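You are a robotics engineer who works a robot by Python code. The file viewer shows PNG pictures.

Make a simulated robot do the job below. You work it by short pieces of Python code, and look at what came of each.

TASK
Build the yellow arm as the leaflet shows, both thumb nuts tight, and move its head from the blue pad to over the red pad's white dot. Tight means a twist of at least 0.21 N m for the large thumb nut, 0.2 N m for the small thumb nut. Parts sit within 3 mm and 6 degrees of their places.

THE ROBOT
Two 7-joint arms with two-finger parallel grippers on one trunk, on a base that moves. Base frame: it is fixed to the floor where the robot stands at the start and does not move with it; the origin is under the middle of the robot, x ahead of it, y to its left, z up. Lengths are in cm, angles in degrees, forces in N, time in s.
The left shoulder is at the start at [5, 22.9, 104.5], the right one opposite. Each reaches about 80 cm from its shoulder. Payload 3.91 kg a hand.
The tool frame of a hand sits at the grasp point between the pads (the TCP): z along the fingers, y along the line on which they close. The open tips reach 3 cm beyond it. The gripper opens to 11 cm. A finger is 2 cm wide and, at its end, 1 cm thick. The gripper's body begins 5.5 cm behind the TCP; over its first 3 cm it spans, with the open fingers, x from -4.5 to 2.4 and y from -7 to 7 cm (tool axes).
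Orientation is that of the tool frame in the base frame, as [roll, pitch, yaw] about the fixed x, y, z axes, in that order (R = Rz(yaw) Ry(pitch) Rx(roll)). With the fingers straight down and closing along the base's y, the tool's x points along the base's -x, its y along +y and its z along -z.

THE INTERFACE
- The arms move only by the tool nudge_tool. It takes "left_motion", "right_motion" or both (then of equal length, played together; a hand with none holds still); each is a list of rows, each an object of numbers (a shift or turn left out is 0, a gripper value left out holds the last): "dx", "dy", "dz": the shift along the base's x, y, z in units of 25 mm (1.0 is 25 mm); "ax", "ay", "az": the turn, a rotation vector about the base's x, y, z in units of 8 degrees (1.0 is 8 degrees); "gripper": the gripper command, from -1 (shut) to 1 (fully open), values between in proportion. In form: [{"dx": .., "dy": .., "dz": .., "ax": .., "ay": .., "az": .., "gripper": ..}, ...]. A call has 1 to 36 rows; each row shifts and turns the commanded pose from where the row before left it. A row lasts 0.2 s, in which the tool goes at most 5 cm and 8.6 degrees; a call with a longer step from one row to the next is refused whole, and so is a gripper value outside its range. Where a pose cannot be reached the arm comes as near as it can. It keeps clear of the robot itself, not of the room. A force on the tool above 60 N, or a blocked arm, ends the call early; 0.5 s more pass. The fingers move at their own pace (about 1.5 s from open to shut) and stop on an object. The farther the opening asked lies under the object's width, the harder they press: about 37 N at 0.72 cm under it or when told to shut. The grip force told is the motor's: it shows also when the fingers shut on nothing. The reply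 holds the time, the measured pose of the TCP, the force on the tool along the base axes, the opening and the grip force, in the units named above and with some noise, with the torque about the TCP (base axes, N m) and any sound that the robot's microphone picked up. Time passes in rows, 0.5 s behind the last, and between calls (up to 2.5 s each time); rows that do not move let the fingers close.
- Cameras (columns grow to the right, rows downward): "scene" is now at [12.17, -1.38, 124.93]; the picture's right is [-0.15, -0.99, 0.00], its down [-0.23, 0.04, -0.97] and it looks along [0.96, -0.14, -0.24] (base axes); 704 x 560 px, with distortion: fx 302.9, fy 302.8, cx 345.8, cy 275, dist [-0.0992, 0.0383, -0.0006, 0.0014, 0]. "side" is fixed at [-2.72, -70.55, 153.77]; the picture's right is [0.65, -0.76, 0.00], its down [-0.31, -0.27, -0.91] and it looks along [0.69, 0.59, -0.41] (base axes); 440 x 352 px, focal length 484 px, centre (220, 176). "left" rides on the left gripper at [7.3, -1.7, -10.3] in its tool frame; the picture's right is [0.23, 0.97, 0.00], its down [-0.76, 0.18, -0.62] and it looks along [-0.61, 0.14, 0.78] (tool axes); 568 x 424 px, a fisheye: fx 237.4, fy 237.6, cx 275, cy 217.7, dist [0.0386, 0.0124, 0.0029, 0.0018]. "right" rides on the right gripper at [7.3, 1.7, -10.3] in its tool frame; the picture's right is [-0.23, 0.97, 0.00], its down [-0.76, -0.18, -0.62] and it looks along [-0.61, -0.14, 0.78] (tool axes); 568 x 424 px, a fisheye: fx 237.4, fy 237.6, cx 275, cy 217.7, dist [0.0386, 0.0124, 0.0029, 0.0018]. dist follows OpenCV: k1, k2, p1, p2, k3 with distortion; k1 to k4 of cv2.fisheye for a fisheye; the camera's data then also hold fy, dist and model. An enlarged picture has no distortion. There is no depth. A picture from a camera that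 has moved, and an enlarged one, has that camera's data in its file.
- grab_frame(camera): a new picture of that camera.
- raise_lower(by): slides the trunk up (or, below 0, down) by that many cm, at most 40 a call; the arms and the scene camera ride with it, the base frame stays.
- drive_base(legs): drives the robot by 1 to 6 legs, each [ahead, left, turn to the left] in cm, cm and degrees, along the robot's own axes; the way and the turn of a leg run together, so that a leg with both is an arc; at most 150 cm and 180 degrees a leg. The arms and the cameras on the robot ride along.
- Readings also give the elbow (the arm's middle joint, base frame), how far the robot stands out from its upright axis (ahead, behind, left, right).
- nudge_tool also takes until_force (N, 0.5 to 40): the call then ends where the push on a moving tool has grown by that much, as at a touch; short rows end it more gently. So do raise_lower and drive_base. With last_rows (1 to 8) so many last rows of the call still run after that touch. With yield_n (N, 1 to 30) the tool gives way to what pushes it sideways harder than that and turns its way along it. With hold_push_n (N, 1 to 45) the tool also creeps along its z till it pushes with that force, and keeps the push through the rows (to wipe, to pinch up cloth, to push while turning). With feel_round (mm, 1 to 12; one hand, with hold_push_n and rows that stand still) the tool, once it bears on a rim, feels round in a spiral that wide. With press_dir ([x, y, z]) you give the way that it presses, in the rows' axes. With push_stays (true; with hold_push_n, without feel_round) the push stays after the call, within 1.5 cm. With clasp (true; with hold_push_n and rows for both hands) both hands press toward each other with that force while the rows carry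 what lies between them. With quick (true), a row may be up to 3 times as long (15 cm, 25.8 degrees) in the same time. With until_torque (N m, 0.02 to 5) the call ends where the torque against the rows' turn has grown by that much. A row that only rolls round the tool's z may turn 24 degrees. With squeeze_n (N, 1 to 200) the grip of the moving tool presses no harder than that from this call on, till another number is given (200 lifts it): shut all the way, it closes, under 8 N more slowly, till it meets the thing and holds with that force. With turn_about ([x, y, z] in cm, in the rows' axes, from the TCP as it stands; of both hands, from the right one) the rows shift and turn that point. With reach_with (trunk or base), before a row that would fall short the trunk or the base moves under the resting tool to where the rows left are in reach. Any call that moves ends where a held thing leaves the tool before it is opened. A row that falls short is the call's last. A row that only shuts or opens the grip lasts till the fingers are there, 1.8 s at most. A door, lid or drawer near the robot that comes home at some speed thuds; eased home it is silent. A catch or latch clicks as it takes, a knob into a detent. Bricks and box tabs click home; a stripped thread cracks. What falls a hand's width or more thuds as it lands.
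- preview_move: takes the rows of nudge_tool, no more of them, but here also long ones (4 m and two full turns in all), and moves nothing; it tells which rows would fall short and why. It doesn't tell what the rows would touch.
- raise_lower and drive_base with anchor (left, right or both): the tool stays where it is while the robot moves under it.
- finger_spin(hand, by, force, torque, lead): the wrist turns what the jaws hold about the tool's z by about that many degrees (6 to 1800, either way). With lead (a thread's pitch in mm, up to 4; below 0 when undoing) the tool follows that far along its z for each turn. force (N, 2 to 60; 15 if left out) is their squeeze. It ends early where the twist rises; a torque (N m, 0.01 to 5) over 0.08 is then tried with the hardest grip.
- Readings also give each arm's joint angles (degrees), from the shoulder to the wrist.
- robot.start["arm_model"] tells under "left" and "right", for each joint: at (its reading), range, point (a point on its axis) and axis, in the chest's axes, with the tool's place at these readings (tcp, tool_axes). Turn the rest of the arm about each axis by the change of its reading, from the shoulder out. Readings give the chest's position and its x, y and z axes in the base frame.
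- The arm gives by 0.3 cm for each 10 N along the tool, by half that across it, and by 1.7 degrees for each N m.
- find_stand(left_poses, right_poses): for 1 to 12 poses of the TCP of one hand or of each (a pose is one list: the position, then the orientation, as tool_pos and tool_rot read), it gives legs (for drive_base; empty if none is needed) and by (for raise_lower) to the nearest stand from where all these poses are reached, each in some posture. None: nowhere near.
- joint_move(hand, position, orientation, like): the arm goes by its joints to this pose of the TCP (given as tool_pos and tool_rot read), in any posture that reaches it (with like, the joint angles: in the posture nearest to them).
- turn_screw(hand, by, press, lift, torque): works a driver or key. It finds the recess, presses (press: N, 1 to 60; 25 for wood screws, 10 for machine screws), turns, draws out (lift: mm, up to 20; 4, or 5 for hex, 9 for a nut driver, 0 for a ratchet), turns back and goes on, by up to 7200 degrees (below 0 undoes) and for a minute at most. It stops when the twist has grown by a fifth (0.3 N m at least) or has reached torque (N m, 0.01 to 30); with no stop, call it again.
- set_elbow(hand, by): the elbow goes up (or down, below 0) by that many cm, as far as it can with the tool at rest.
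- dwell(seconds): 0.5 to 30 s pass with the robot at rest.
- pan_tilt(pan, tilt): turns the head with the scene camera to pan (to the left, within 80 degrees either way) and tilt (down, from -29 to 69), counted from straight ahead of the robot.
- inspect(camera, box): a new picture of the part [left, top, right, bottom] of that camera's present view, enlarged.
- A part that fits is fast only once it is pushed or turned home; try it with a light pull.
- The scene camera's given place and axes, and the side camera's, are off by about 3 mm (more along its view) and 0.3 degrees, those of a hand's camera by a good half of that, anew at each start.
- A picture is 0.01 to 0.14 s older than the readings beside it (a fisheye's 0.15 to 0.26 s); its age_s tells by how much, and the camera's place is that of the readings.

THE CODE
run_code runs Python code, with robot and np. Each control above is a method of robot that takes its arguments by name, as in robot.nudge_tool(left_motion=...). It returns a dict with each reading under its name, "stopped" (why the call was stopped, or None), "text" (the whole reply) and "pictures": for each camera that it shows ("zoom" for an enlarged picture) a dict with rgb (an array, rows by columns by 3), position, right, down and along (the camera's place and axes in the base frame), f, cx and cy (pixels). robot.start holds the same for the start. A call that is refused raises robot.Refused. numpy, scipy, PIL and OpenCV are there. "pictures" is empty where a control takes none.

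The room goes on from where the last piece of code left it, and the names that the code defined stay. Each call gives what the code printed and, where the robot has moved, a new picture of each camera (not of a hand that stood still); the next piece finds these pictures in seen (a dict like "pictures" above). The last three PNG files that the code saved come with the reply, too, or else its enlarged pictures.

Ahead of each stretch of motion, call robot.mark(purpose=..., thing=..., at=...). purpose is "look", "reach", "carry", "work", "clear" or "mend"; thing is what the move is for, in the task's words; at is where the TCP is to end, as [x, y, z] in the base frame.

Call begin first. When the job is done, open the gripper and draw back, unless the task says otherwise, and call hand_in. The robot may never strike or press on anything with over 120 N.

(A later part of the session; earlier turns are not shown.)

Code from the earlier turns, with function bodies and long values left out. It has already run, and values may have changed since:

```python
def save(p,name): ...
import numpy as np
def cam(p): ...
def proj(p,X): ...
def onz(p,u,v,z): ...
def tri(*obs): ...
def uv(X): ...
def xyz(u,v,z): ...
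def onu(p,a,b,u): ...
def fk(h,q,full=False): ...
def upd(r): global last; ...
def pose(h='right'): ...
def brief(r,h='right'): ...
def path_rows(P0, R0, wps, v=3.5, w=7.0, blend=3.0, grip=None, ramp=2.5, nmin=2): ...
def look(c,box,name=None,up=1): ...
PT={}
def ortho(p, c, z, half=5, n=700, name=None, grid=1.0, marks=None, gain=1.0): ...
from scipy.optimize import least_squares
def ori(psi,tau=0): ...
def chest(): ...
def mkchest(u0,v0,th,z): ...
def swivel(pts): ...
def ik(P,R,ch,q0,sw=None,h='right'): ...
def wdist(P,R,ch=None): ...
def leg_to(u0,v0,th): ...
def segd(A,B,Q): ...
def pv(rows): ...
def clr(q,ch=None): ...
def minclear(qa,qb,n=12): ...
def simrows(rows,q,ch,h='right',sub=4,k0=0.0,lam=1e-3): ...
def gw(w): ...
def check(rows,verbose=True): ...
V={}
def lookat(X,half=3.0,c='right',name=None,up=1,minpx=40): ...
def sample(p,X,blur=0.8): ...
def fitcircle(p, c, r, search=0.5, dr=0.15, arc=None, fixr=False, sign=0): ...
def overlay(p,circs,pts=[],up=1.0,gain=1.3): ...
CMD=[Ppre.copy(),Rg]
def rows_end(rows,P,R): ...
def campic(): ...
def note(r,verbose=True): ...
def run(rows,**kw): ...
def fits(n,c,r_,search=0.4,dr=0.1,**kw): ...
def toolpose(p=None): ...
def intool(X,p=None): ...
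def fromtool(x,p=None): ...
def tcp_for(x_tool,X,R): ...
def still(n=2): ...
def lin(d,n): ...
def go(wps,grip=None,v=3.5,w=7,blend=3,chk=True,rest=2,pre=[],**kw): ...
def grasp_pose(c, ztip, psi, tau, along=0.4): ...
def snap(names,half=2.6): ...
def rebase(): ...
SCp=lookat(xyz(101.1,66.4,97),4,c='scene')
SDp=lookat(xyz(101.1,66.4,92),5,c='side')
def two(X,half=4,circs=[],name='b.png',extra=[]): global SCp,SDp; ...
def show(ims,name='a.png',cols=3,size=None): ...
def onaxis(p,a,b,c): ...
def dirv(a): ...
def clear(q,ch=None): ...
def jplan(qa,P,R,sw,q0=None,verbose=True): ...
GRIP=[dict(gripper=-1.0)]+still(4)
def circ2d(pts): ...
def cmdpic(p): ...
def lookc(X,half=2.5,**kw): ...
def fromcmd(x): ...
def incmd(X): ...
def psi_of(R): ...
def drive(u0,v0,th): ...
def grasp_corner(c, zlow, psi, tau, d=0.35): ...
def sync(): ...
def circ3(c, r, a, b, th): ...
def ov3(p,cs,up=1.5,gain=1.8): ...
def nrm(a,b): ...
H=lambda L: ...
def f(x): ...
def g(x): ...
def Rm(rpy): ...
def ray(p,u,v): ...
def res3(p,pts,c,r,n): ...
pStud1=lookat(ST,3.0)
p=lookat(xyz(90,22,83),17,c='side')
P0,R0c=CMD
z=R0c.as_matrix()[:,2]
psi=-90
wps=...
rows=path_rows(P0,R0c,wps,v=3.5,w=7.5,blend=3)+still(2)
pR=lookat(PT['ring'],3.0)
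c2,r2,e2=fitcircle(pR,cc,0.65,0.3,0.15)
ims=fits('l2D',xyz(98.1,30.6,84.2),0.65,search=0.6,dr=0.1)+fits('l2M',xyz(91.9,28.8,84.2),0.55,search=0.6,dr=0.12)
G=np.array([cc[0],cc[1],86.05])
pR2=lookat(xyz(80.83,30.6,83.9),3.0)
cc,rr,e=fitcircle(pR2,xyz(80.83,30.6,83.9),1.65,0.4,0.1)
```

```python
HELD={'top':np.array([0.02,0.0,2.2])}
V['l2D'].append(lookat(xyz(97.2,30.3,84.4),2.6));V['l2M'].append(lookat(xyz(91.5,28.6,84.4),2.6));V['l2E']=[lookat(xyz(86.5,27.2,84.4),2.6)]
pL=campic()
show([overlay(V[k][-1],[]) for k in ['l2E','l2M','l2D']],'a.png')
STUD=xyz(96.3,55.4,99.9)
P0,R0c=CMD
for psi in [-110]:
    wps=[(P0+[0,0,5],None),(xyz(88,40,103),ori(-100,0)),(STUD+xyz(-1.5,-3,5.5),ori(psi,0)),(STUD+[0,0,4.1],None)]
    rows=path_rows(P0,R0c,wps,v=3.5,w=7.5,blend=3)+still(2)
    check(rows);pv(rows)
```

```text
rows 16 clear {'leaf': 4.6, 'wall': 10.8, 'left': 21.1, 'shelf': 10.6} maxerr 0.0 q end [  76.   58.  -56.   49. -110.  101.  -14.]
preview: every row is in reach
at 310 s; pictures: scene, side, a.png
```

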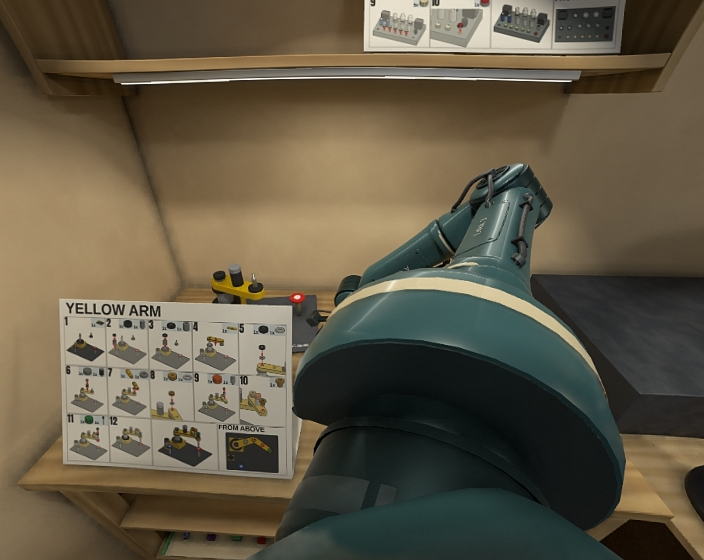

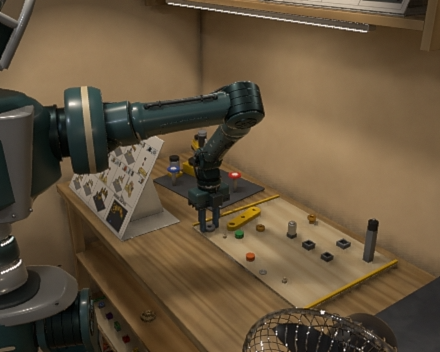

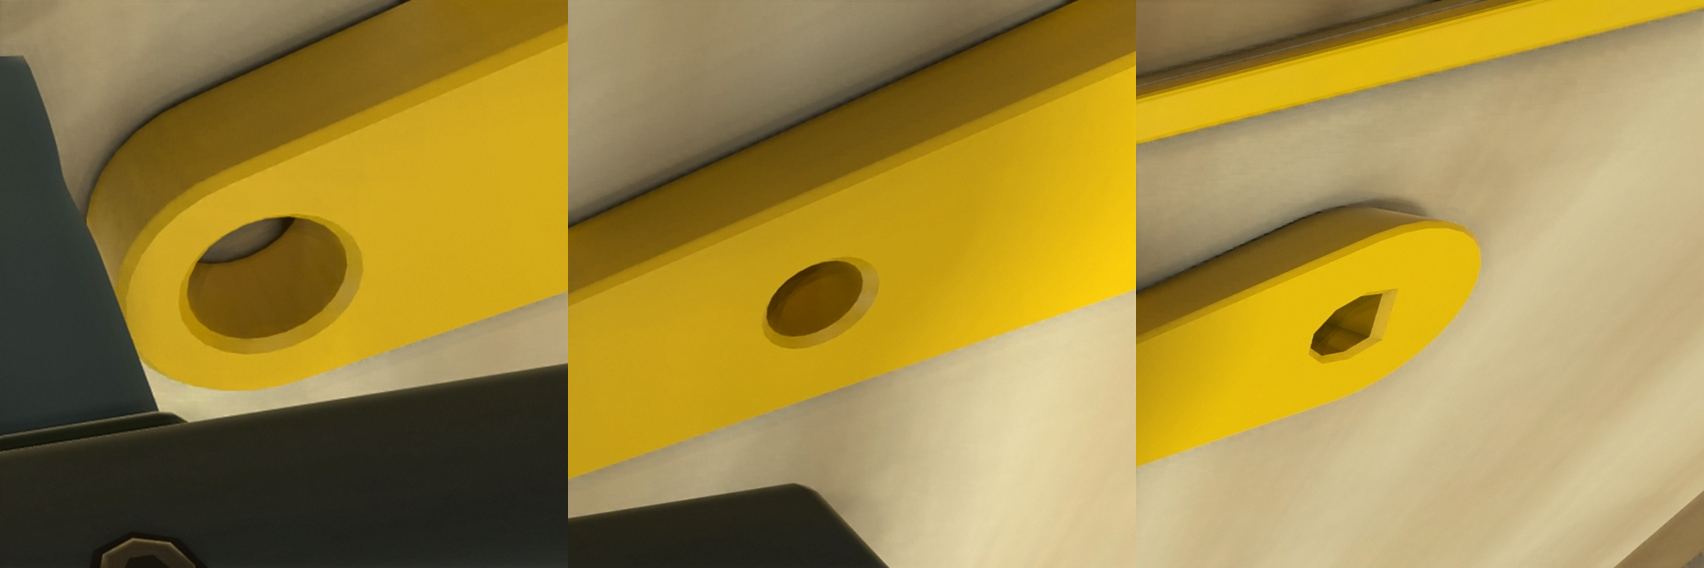

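```python
robot.mark(purpose='carry',thing='grey ring',at=list(STUD+[0,0,-0.4]))
r=run(rows)
pS1=lookat(xyz(96.3,55.4,98.5),3.5)
d1,rd,e=fitcircle(pS1,xyz(96.3,55.4,96.4),1.95,0.5,0.1,arc=[(-30,170)]);print('disc',uv(d1),rd,e)
rt,rr,e=fitcircle(pS1,fromtool(HELD['top'],pS1),1.65,0.3,0.08);print('ring',uv(rt),rr,e,intool(rt,pS1))
d0,rd0,e=fitcircle(pStud1,xyz(96.3,55.4,96.4),1.95,0.5,0.1);print('disc0',uv(d0),rd0,e)
print('tri',[uv(x) if i==0 else x for i,x in enumerate(tri((pS1,*proj(pS1,d1)),(pStud1,*proj(pStud1,d0))))])
show([overlay(pS1,[(d1,rd),(rt,rr)],gain=1.8),overlay(pStud1,[(d0,rd0)],gain=1.8)],'a.png',size=800)
two(xyz(96.3,55.4,100),3)
```

```text
t 313.3 uv [ 96.41  55.38 104.12] meas-cmd [ 0.11 -0.02  0.12] rot err [-0.09  0.03  0.2 ] cam-cmd(tool) [  7.33   1.8  -10.25] F [-0.15  0.99 -0.7 ] M [-0.01  0.01  0.01] w 3.24 gf 37.1
   q [75.2, 57.9, -54.9, 48.3, -111.2, 101.3, -14.3] elbow [ 78.29  31.77 118.07] chest z 121.47 stopped: None
disc [96.71 55.48 96.4 ] 1.8098399471801714 0.00808541744592697
ring [ 96.47  55.39 101.8 ] 1.6491289673442417 0.0025648482573701814 [ 0.06 -0.    2.2 ]
disc0 [95.78 55.5  96.4 ] 1.857565915981111 0.010938173468185073
tri [array([96.53, 55.31, 95.61]), [0.1, 0.1]]
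at 313 s; pictures: scene, right, side, a.png, b.png
```

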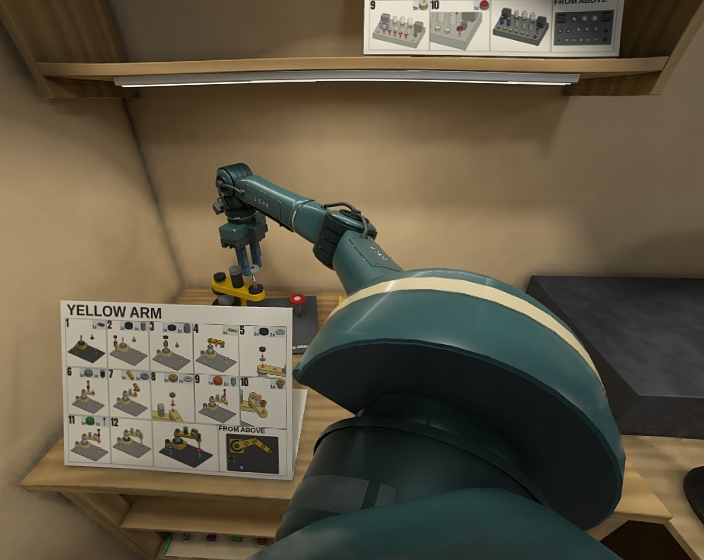

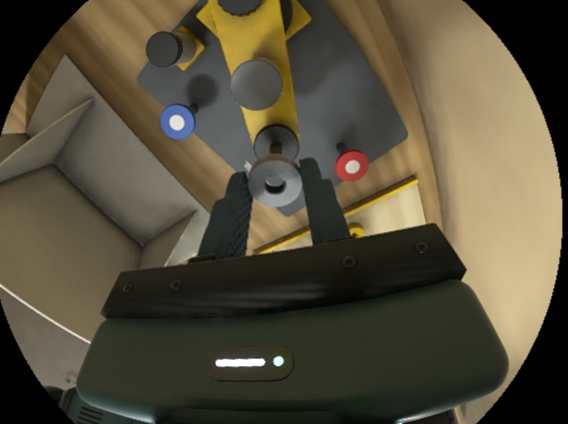

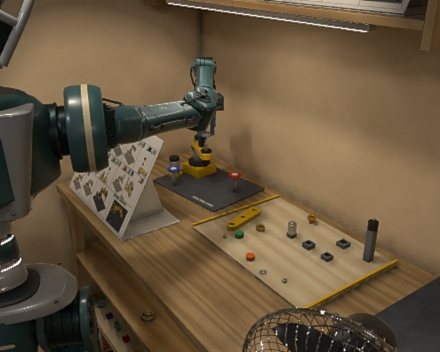

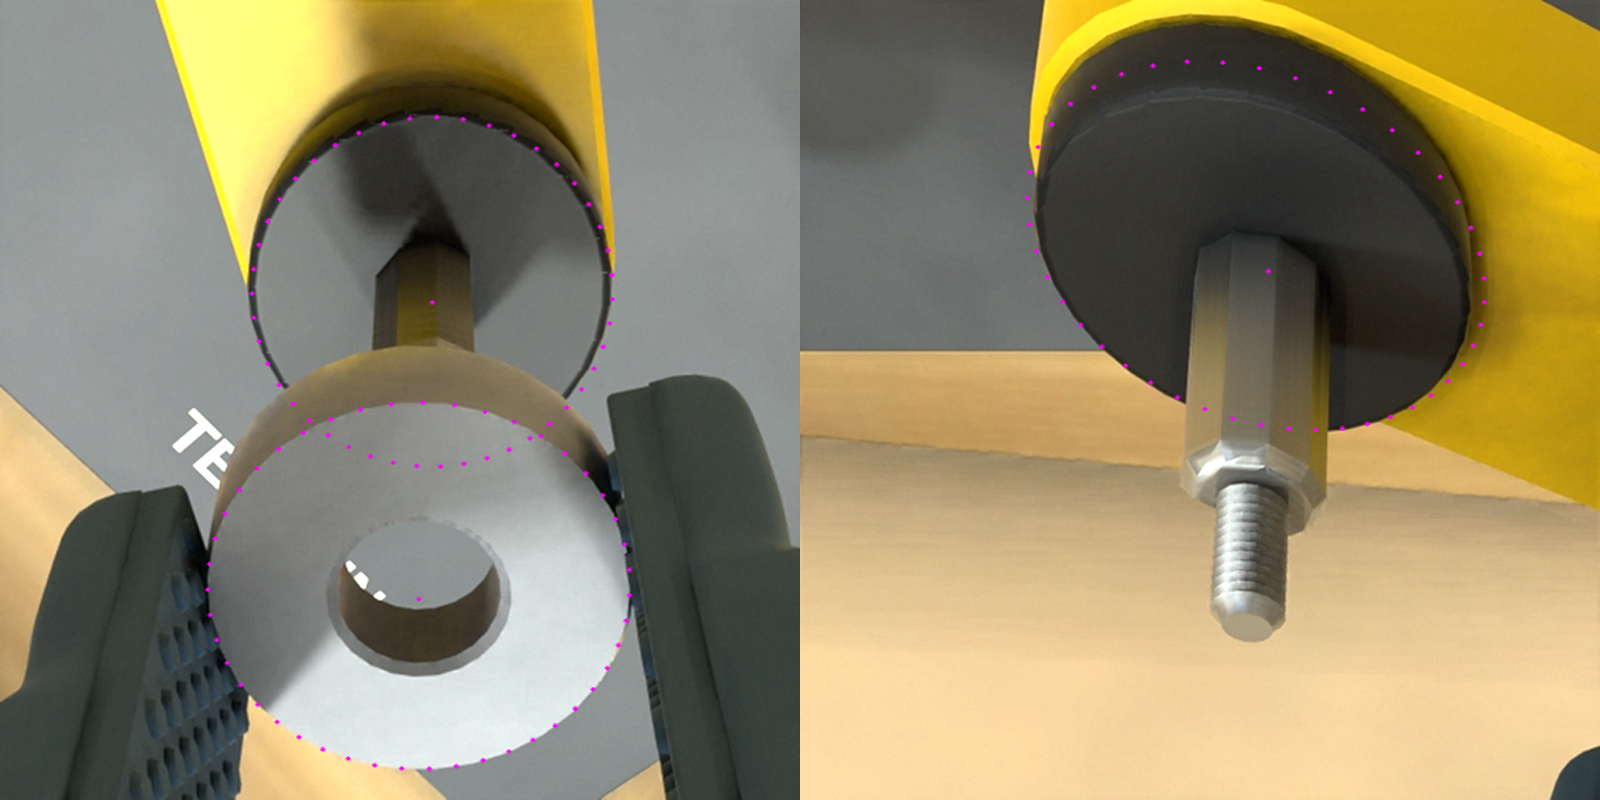

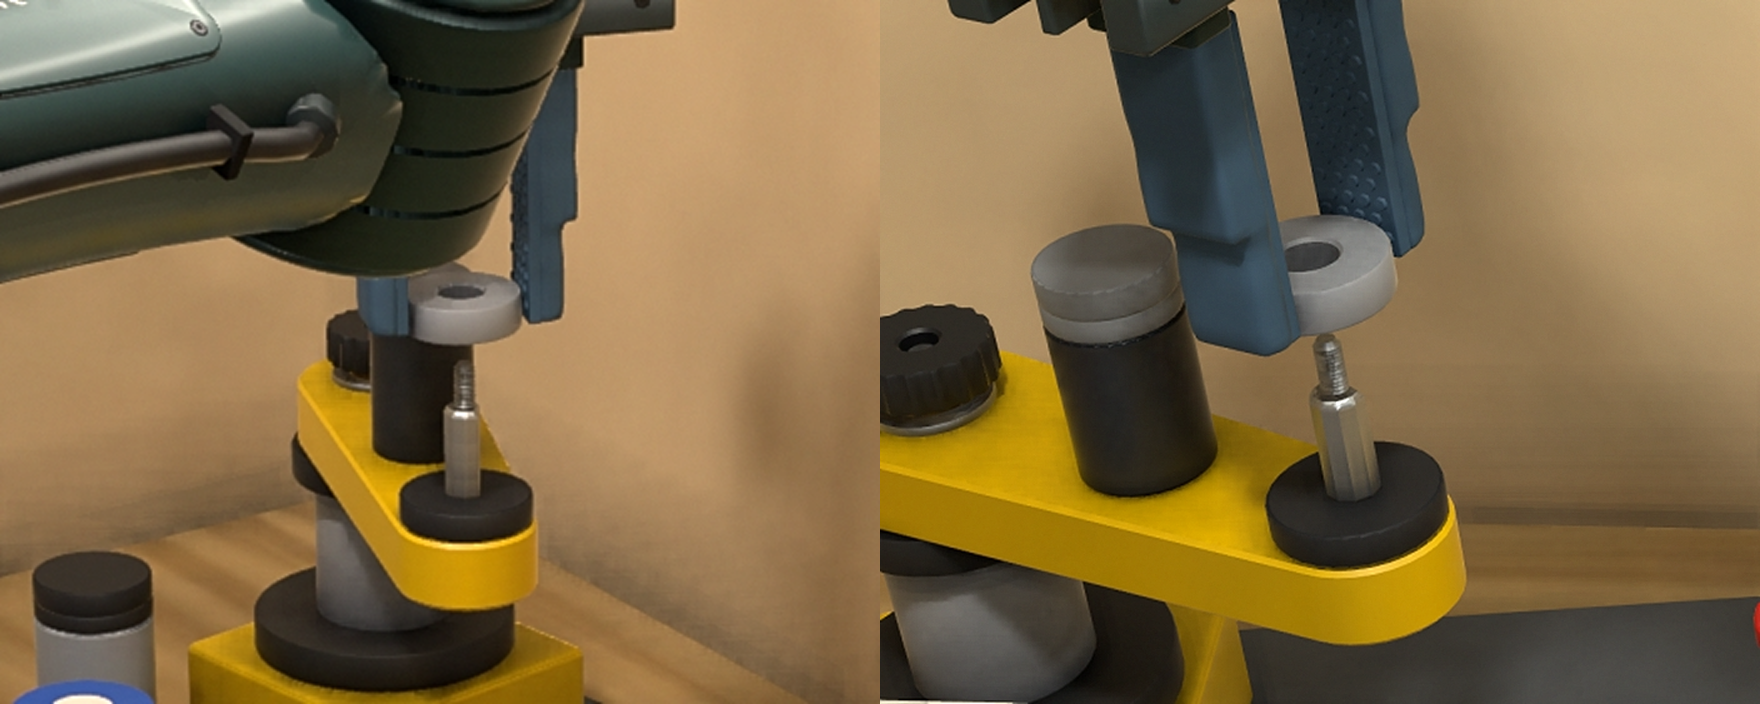

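```python
def sc(L,S,dx=0): return [((x-dx+.5)/S-.5,(y+.5)/S-.5) for x,y in L]
A1=sc([(430,118),(380,124),(330,148),(290,188),(262,240),(256,290),(263,345),(288,388),(566,395),(592,350),(604,290),(600,235),(575,182),(535,145),(485,123)],800/568)
A0=sc([(1200,97),(1140,100),(1085,125),(1050,170),(1041,220),(1060,285),(1110,350),(1180,400),(1340,425),(1410,405),(1455,360),(1468,300),(1450,235),(1400,170),(1330,122),(1260,100)],800/568,800)
Z=np.array([0,0,1.0])
s_=least_squares(lambda x:np.r_[res3(pS1,A1,xyz(*x[:3]),x[3],Z),res3(pStud1,A0,xyz(*x[:3]),x[3],Z)],[96.4,55.4,96.0,1.8],diff_step=1e-4);print(s_.x.round(2),np.abs(s_.fun).max())
for zz in [95.8,96.0,96.2]:
    for p_,A in [(pS1,A1),(pStud1,A0)]:
        s_=least_squares(lambda x:res3(p_,A,xyz(x[0],x[1],zz),x[2],Z),[96.4,55.4,1.8],diff_step=1e-4);print(zz,s_.x.round(2),np.abs(s_.fun).max().round(3))
# side/scene: stud tip, stud base, ring top centre
hS=704/SDp['rgb'].shape[0];print(SDp['rgb'].shape,SCp['rgb'].shape)
w0=SDp['rgb'].shape[1]*hS;hC=704/SCp['rgb'].shape[0]
for nm,a,b in [('tip',(463,364),(1325,339)),('ringtop',(461,292),(1312,256)),('disc',(466,489),(1356,488))]:
    X,e=tri((SDp,*sc([a],hS)[0]),(SCp,*sc([b],hC,w0)[0]));print(nm,uv(X),e)
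```

```text
[96.58 55.33 95.67  1.84] 0.07327696902506228
95.8 [96.61 55.33  1.82] 0.032
95.8 [96.46 55.39  1.84] 0.036
96.0 [96.65 55.4   1.8 ] 0.032
96.0 [96.27 55.42  1.81] 0.035
96.2 [96.69 55.46  1.78] 0.031
96.2 [96.09 55.44  1.77] 0.035
(352, 440, 3) (563, 704, 3)
tip [97.11 55.6  99.5 ] [0.19, 0.19]
ringtop [ 96.97  55.47 101.66] [0.16, 0.16]
disc [97.1  55.54 95.73] [0.14, 0.14]
at 313 s; pictures: none, as the robot has not moved
```

```python
STUD=xyz(96.5,55.35,99.5)
rows=lin(xyz(0.12,0.0,-0.4),1)+lin([0,0,-4.2],10)+lin([0,0,-0.9],5)
r=run(rows,until_force=5)
two(xyz(96.5,55.4,97.5),3,extra=[overlay(lookat(xyz(96.5,55.4,97),3.0),[],gain=1.6)])
```

```text
t 317.0 uv [96.39 55.37 99.09] meas-cmd [-0.03 -0.03  0.59] rot err [-0.09  0.03  0.2 ] cam-cmd(tool) [  7.22   1.74 -11.  ] F [-0.75  0.95  1.  ] M [ 0.    0.   -0.01] w 3.24 gf 37.1
   q [69.4, 57.6, -55.2, 47.6, -109.7, 95.2, -14.4] elbow [ 78.12  31.77 116.41] chest z 121.47 stopped: stopped in row 16 (right hand): the force on the tool changed by as much as was asked; the commanded pose now lies on the row's line, as far along as the tool got
   >> stopped in row 16 (right hand): the force on the tool changed by as much as was asked; the commanded pose now lies on the row's line, as far along as the tool got
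scaled 0.7711038961038961
at 317 s; pictures: scene, right, side, b.png
```

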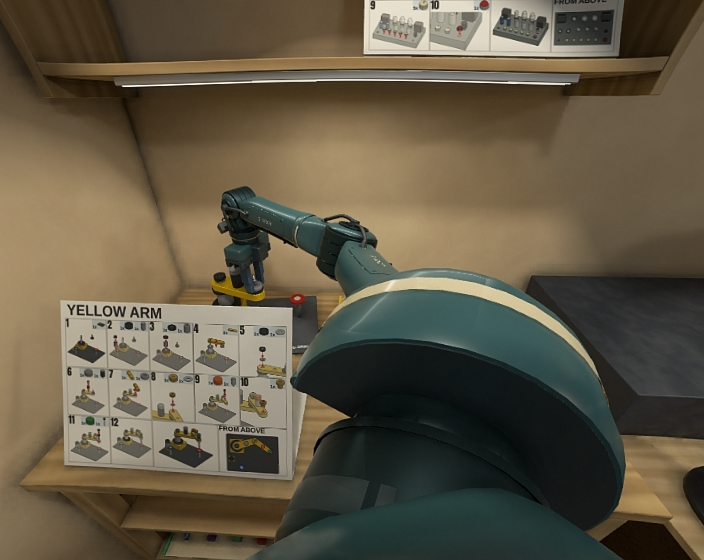

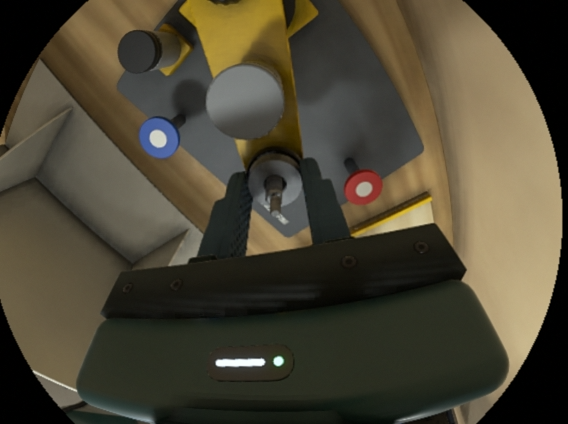

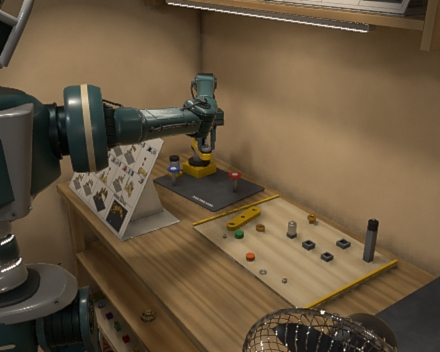

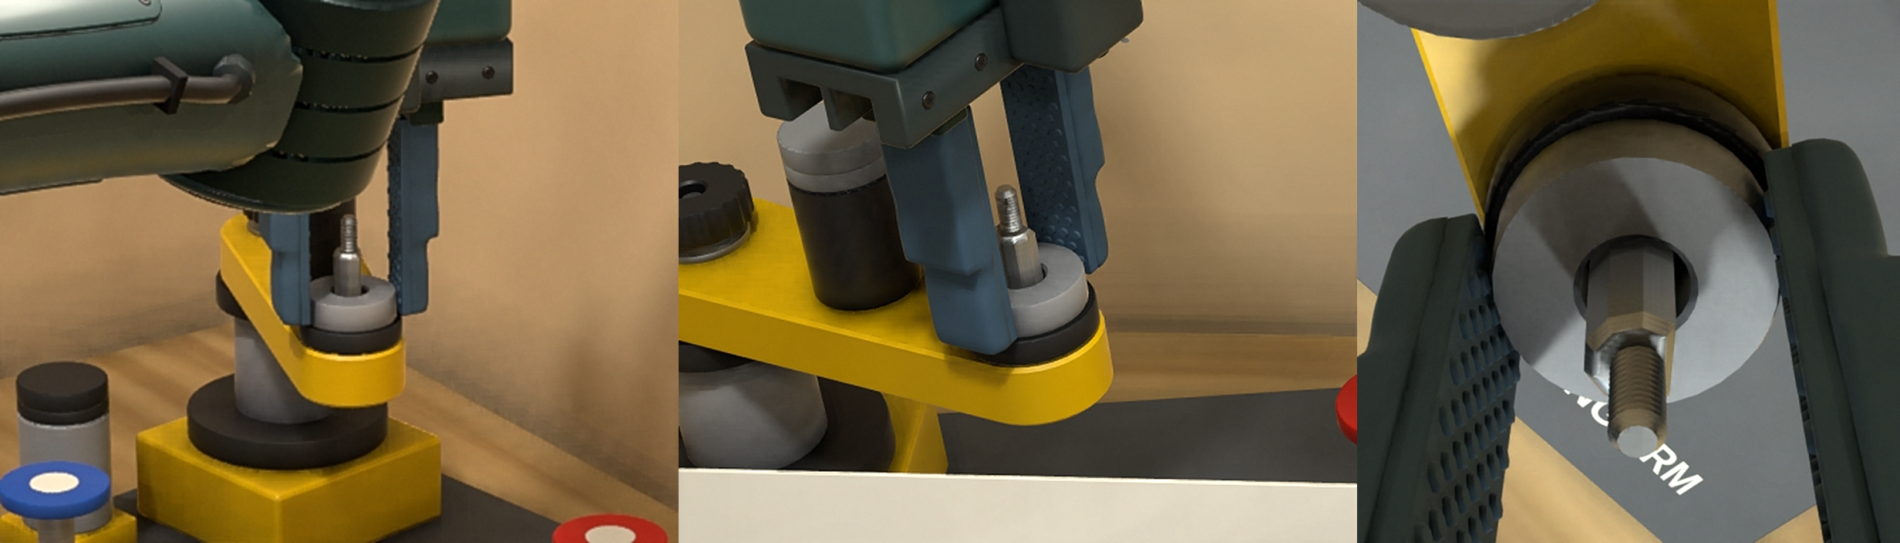

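```python
pS2=lookat(xyz(96.45,55.4,98.3),1.3,minpx=20)
rt,rr,e=fitcircle(lookat(xyz(96.5,55.4,97),3.0),xyz(96.4,55.35,96.85),1.65,0.3,0.08);print('ring',uv(rt),rr,e)
o1=ortho(pS2,xyz(96.45,55.35,0),98.15,half=1.0,n=700,grid=0.5,gain=1.6)
o2=ortho(pStud1,xyz(96.45,55.35,0),98.15,half=1.0,n=700,grid=0.5,gain=1.6)
o3=ortho(V['l2D'][1],xyz(97.2,30.2,0),84.5,half=1.4,n=700,grid=0.5,gain=1.2)
show([overlay(pS2,[],gain=1.6),o1,o2,o3],'a.png',cols=2,size=800)
```

```text
ring [96.44 55.18 96.85] 1.6787874860050709 0.003707842275902276
at 317 s; pictures: a.png
```

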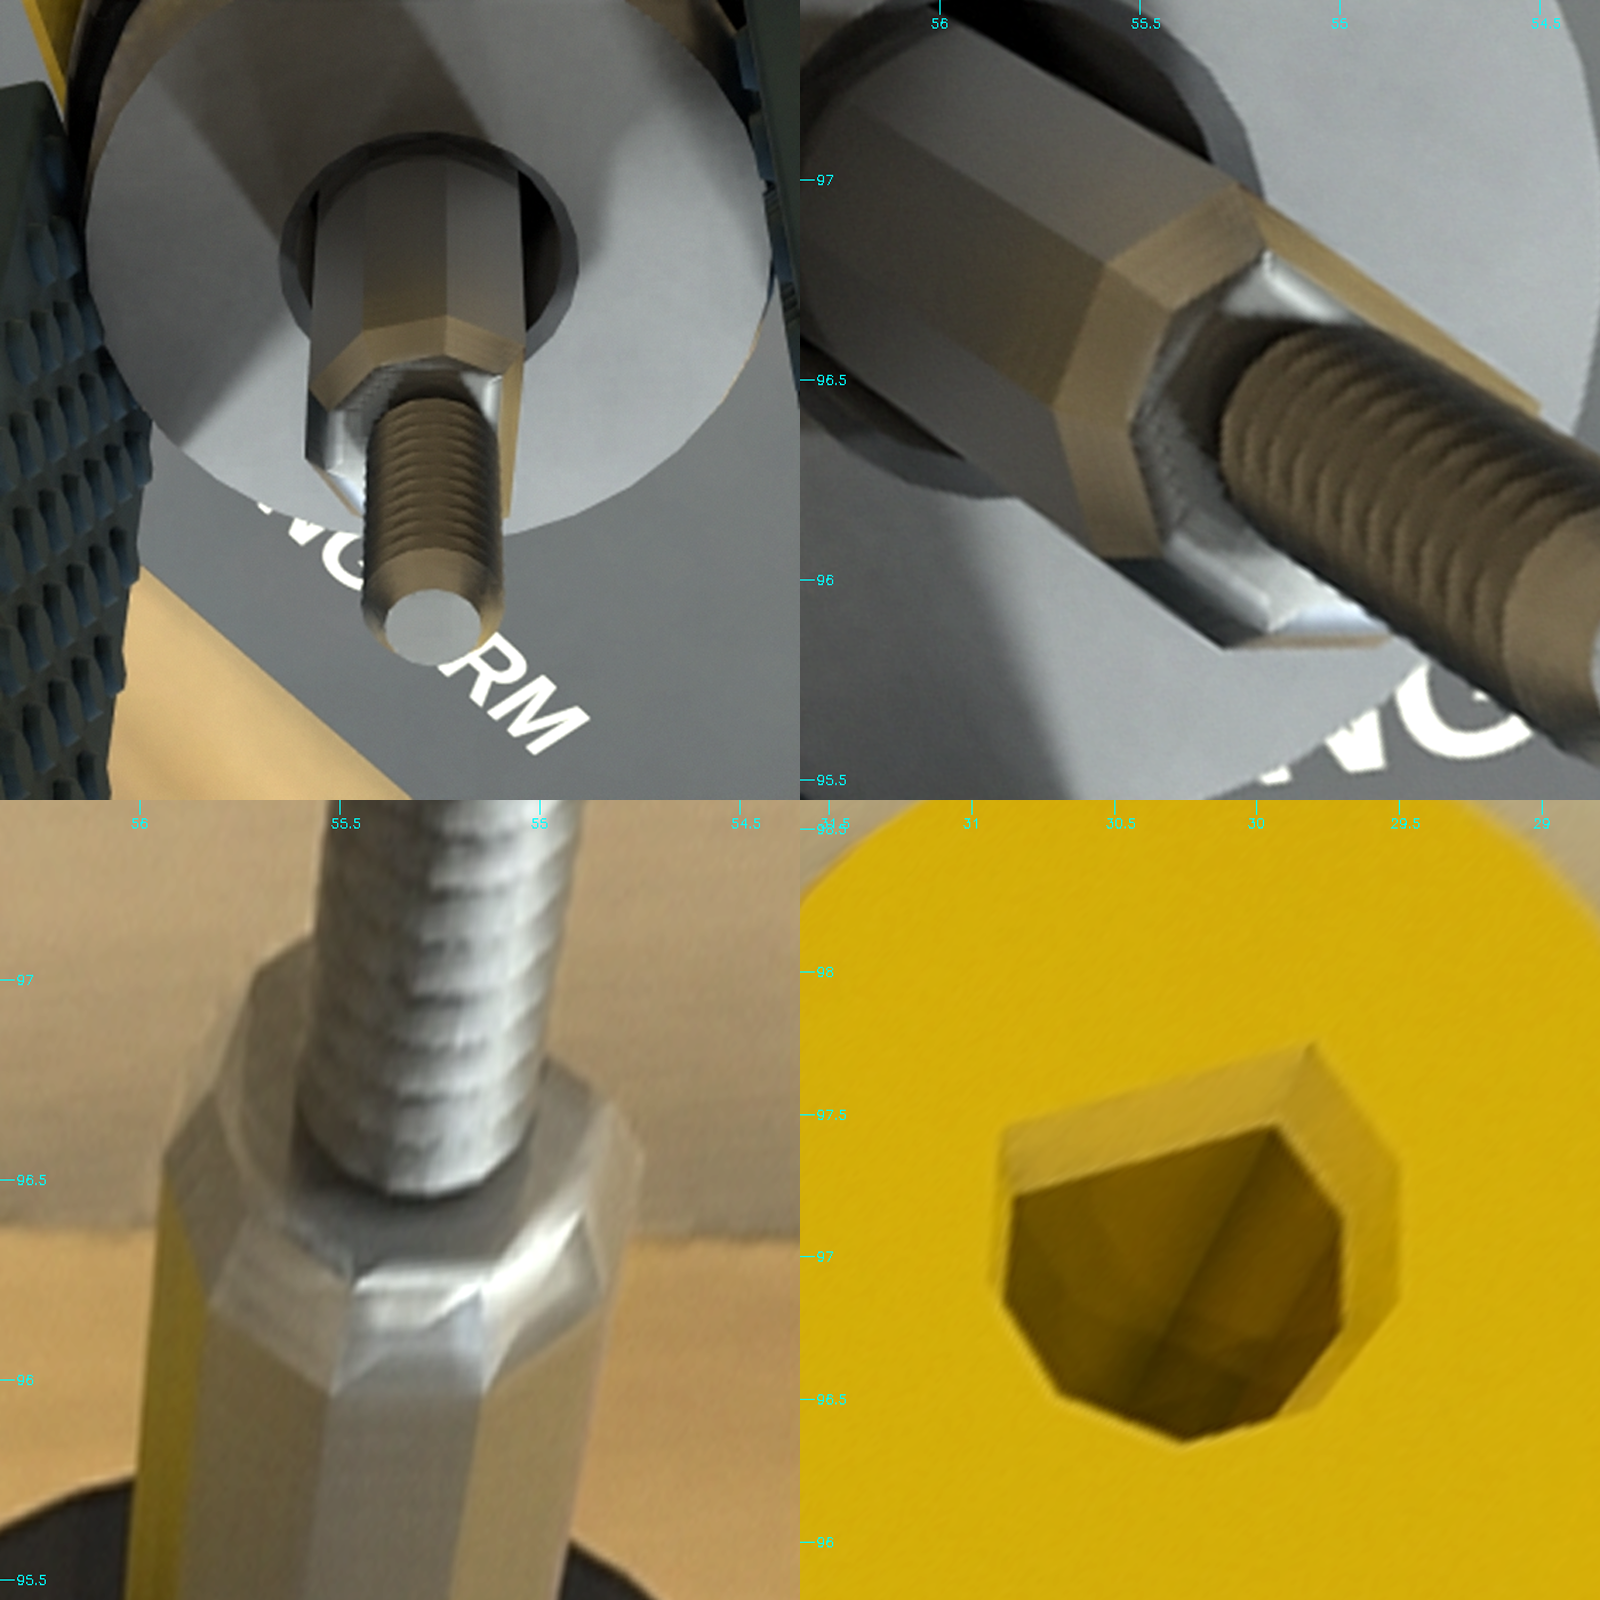

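```python
sync();P0,R0c=CMD
robot.mark(purpose='clear',thing='grey ring',at=list(P0+[0,0,5]))
r=run([dict(gripper=gw(4.9))])
Gl=xyz(92.4,29.0,86.15)
wps=[(P0+[0,0,5.8],None),(xyz(94.5,44,104),ori(-135,0)),(Gl+[0,0,9],ori(-164.7,0)),(Gl+[0,0,4.5],None)]
robot.mark(purpose='reach',thing='short link',at=list(Gl))
r=go(wps,v=3.5,w=7.5,blend=2.5)
sync()
for k,X,r0 in [('l2D',xyz(97.0,30.25,84.5),0.7),('l2M',xyz(91.5,28.6,84.5),0.65),('l2E',xyz(86.3,27.2,84.5),0.95)]:
    PT[k]=X
pA=lookat(xyz(94.5,29.5,84.5),5.0)
show([overlay(pA,[],[PT['l2D'],PT['l2M']]),ortho(pA,xyz(94.5,29.5,0),84.5,half=4.5,n=900)],'a.png',size=900)
```

```text
t 317.5 uv [96.53 55.34 99.07] meas-cmd [ 0.09  0.03 -0.1 ] rot err [ 0.09  0.02 -0.05] cam-cmd(tool) [  7.32   1.77 -10.15] F [ 0.05 -0.19 -0.6 ] M [0.   0.03 0.02] w 4.86 gf 0.0
   q [69.2, 57.6, -55.2, 47.6, -109.7, 95.0, -14.4] elbow [ 78.1   31.68 116.  ] chest z 121.47 stopped: None
rows 16 clear {'leaf': 5.5, 'wall': 10.7, 'left': 20.9, 'shelf': 11.0} maxerr 0.0 q end [ 43. 105. -79.  90. -77.  56.  38.]
preview: every row is in reach
t 321.0 uv [92.39 29.01 90.62] meas-cmd [-0.01  0.01 -0.03] rot err [ 0.25 -0.14 -0.2 ] cam-cmd(tool) [  7.2    1.75 -10.32] F [-0.15 -0.24  0.1 ] M [0. 0. 0.] w 4.86 gf 0.1
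   q [44.9, 105.6, -79.3, 91.1, -77.6, 57.0, 38.0] elbow [ 75.6    9.83 125.51] chest z 120.65 stopped: None
at 321 s; pictures: scene, right, side, a.png
```

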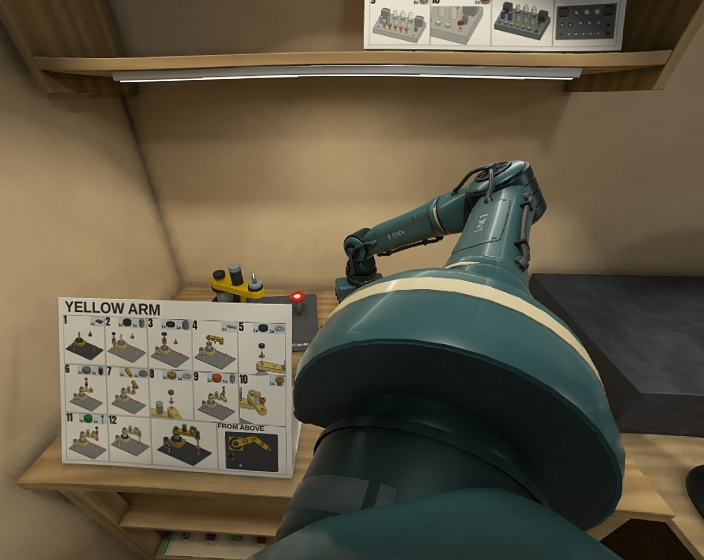

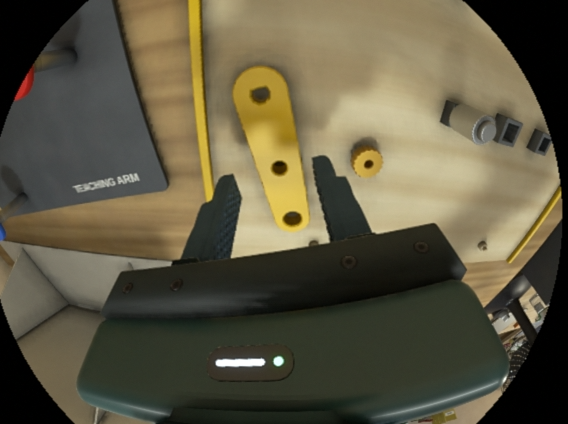

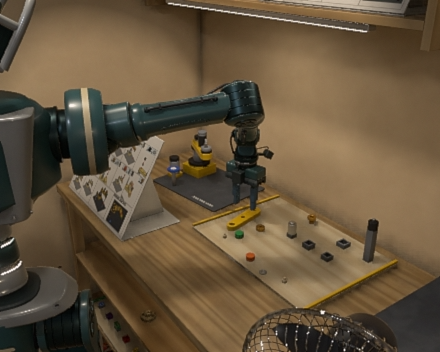

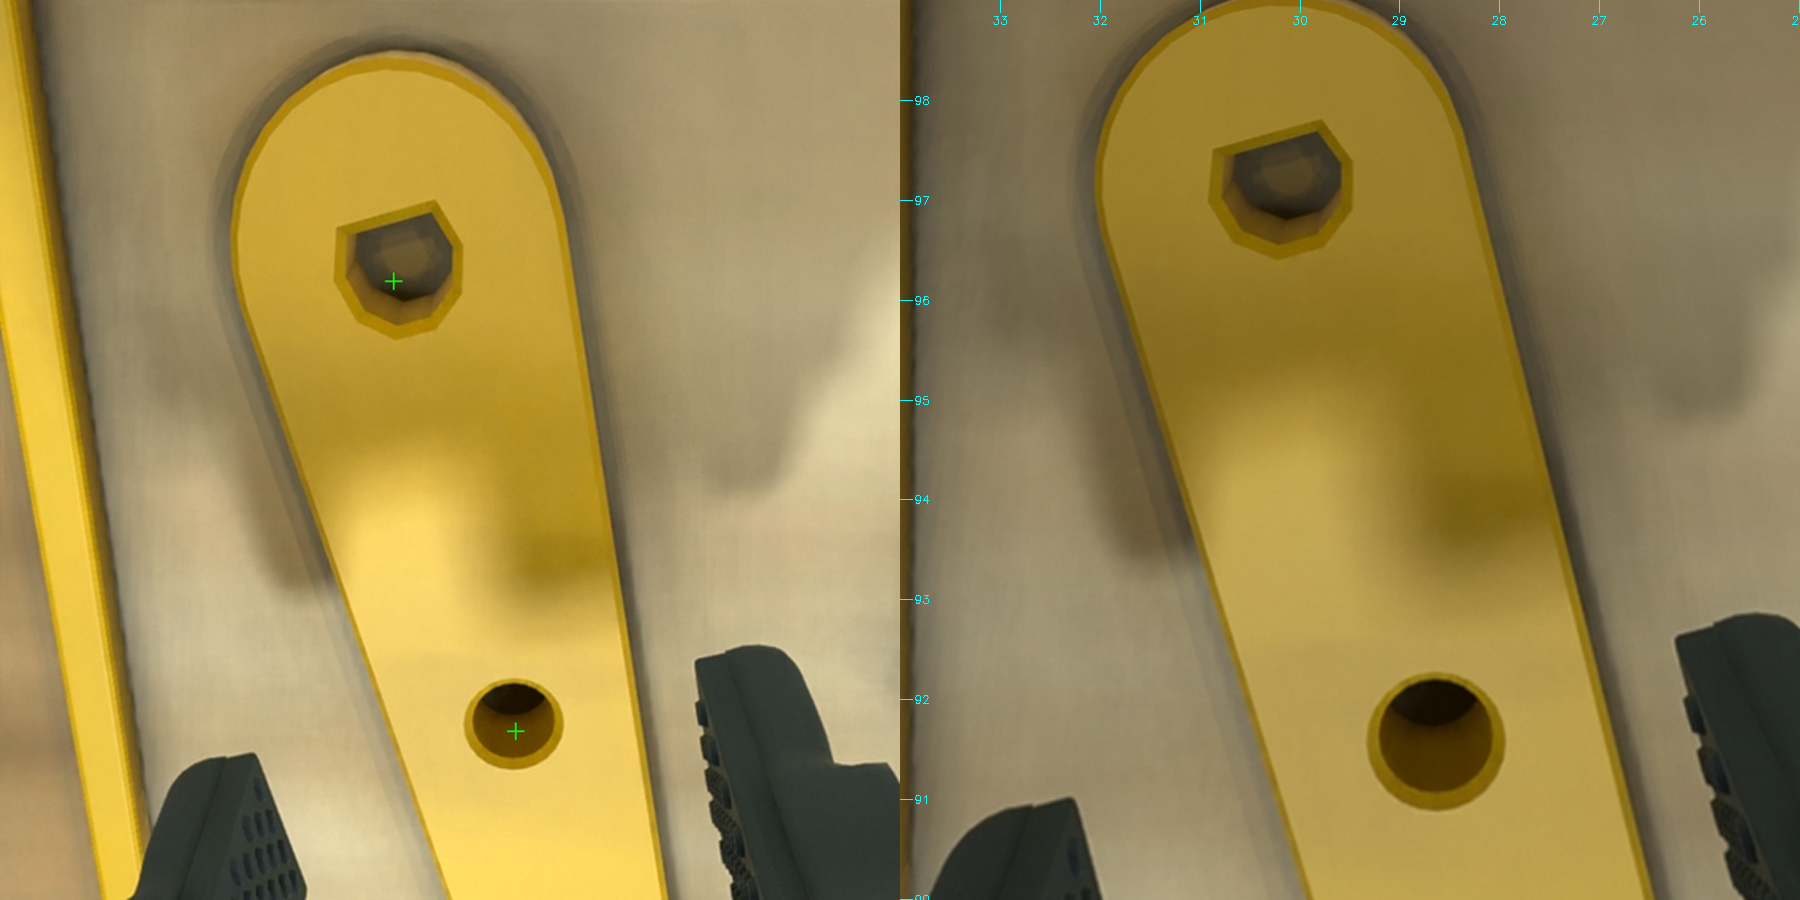

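```python
pM=lookat(xyz(91.58,28.63,84.5),2.0);pE=lookat(xyz(86.3,27.2,84.5),2.2);pD=lookat(xyz(97.12,30.2,84.5),2.4)
V['l2M'].append(pM);V['l2E'].append(pE)
ims=fits('l2M',xyz(91.55,28.63,84.5),0.69,search=0.35,dr=0.03)+fits('l2E',xyz(86.3,27.2,84.5),0.97,search=0.4,dr=0.06)
dD,rD,e=fitcircle(pD,xyz(97.12,30.2,84.5),1.9,0.3,0.1,arc=[(-70,100)]);print(uv(dD),rD,e)
show(ims+[overlay(pD,[(dD,rD)])],'a.png',cols=3)
V['nutS']=[lookat(xyz(92.5,21.6,84.3),2.4)];V['motorS']=[lookat(xyz(97.3,14.2,87.0),3.0)]
show([V['nutS'][0]['rgb'],V['motorS'][0]['rgb']],'b.png')
```

```text
l2M [91.41 28.69 84.5 ] 0.673 0.006
  l2M [91.53 28.66 84.5 ] 0.688 0.004
  l2M [91.58 28.63 84.5 ] 0.687 0.002
  tri [91.52 28.63 84.42] [0.06, 0.05, 0.01]
  l2E [86.54 27.27 84.5 ] 0.93 0.005
  l2E [86.58 27.25 84.5 ] 0.926 0.006
  tri [86.55 27.24 84.46] [0.0, 0.0]
[97.19 30.18 84.5 ] 1.8731477027994354 0.00411087135688142
at 321 s; pictures: a.png, b.png
```

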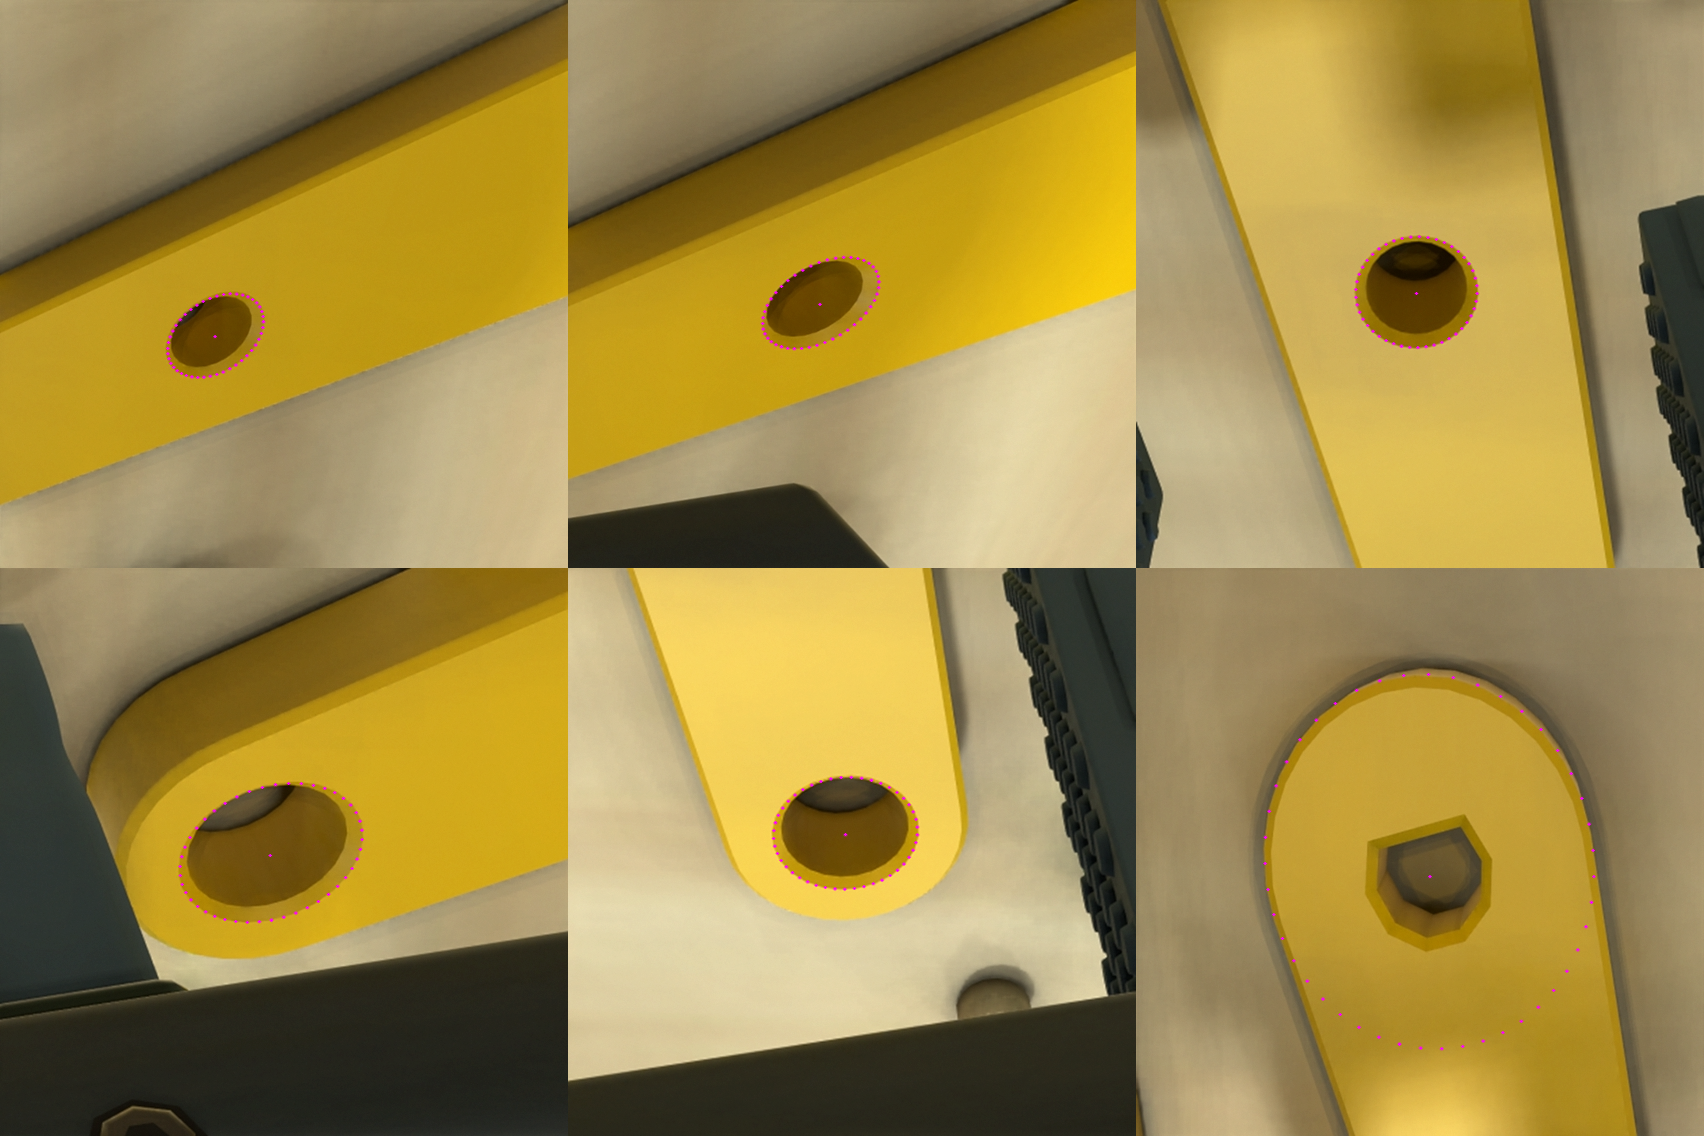

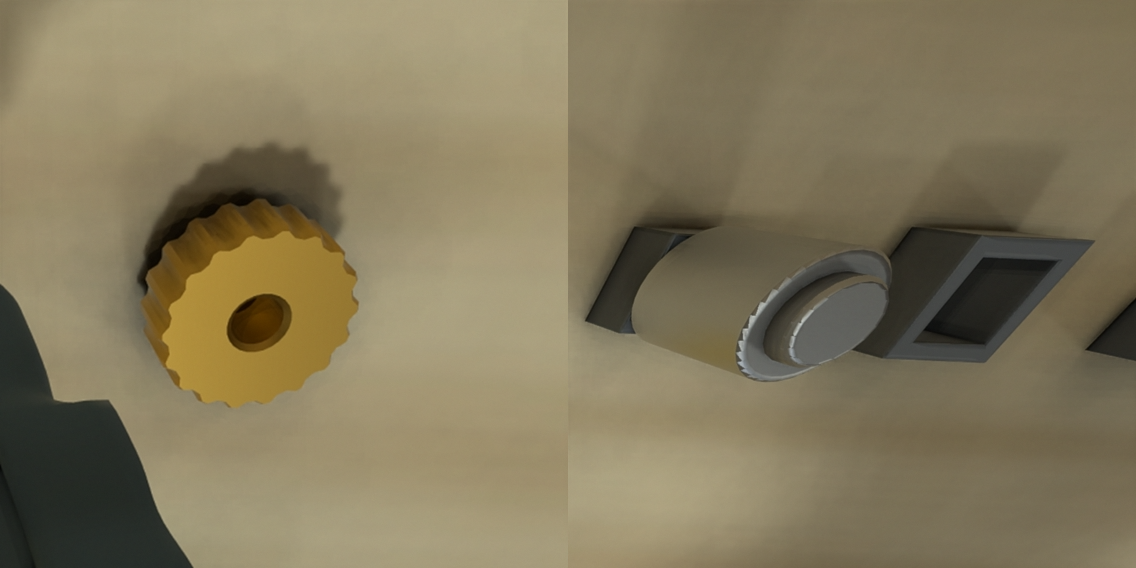

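```python
Gl=xyz(97.15,30.19,86.1)+dirv(195.5)*4.6
r=go([(Gl+[0,0,2.0],ori(-164.5,0)),(Gl,None)],v=1.6,blend=1.0,rest=1)
r=run(GRIP)
pA=lookat(xyz(94.5,29.5,84.45),4.2)
mM,rM,e=fitcircle(pA,xyz(91.55,28.63,84.45),0.685,0.3,0.03);dD,rD,e2=fitcircle(pA,xyz(97.15,30.19,84.45),1.87,0.3,0.06,arc=[(-70,100)])
print(uv(mM),rM,e,uv(dD),rD,e2,intool(mM,pA),intool(dD,pA))
show([overlay(pA,[(mM,rM),(dD,rD)])],'a.png',size=800)
V['nutS'].append(lookat(xyz(92.5,21.6,84.3),2.4))
```

```text
rows 7 clear {'leaf': 16.7, 'wall': 11.5, 'left': 49.1, 'shelf': 14.0} maxerr 0.0 q end [ 43. 100. -83.  86. -77.  51.  37.]
preview: every row is in reach
t 322.5 uv [92.69 29.13 85.95] meas-cmd [-0.03  0.17 -0.15] rot err [ 0.25 -0.14 -0.4 ] cam-cmd(tool) [  7.19   1.68 -10.2 ] F [0.68 0.17 1.  ] M [-0.03  0.    0.01] w 4.86 gf 0.1
   q [42.5, 100.3, -82.9, 86.4, -77.2, 51.0, 37.0] elbow [ 76.68  11.29 123.24] chest z 120.65 stopped: None
t 324.1 uv [92.67 29.1  85.95] meas-cmd [-0.05  0.14 -0.15] rot err [ 0.02  0.32 -0.1 ] cam-cmd(tool) [  7.2    1.62 -10.13] F [0.1  0.02 0.3 ] M [-0.05  0.06 -0.03] w 3.48 gf 37.1
   q [42.5, 100.1, -82.9, 86.1, -76.7, 51.3, 36.1] elbow [ 76.68  11.29 123.24] chest z 120.65 stopped: None
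[91.45 28.69 84.45] 0.6646967338838279 0.007579686653153098 [97.03 30.26 84.45] 1.8597624127239645 0.003525208522207652 [-1.15  0.01  1.55] [ 4.65 -0.    1.52]
at 324 s; pictures: scene, right, side, a.png
```

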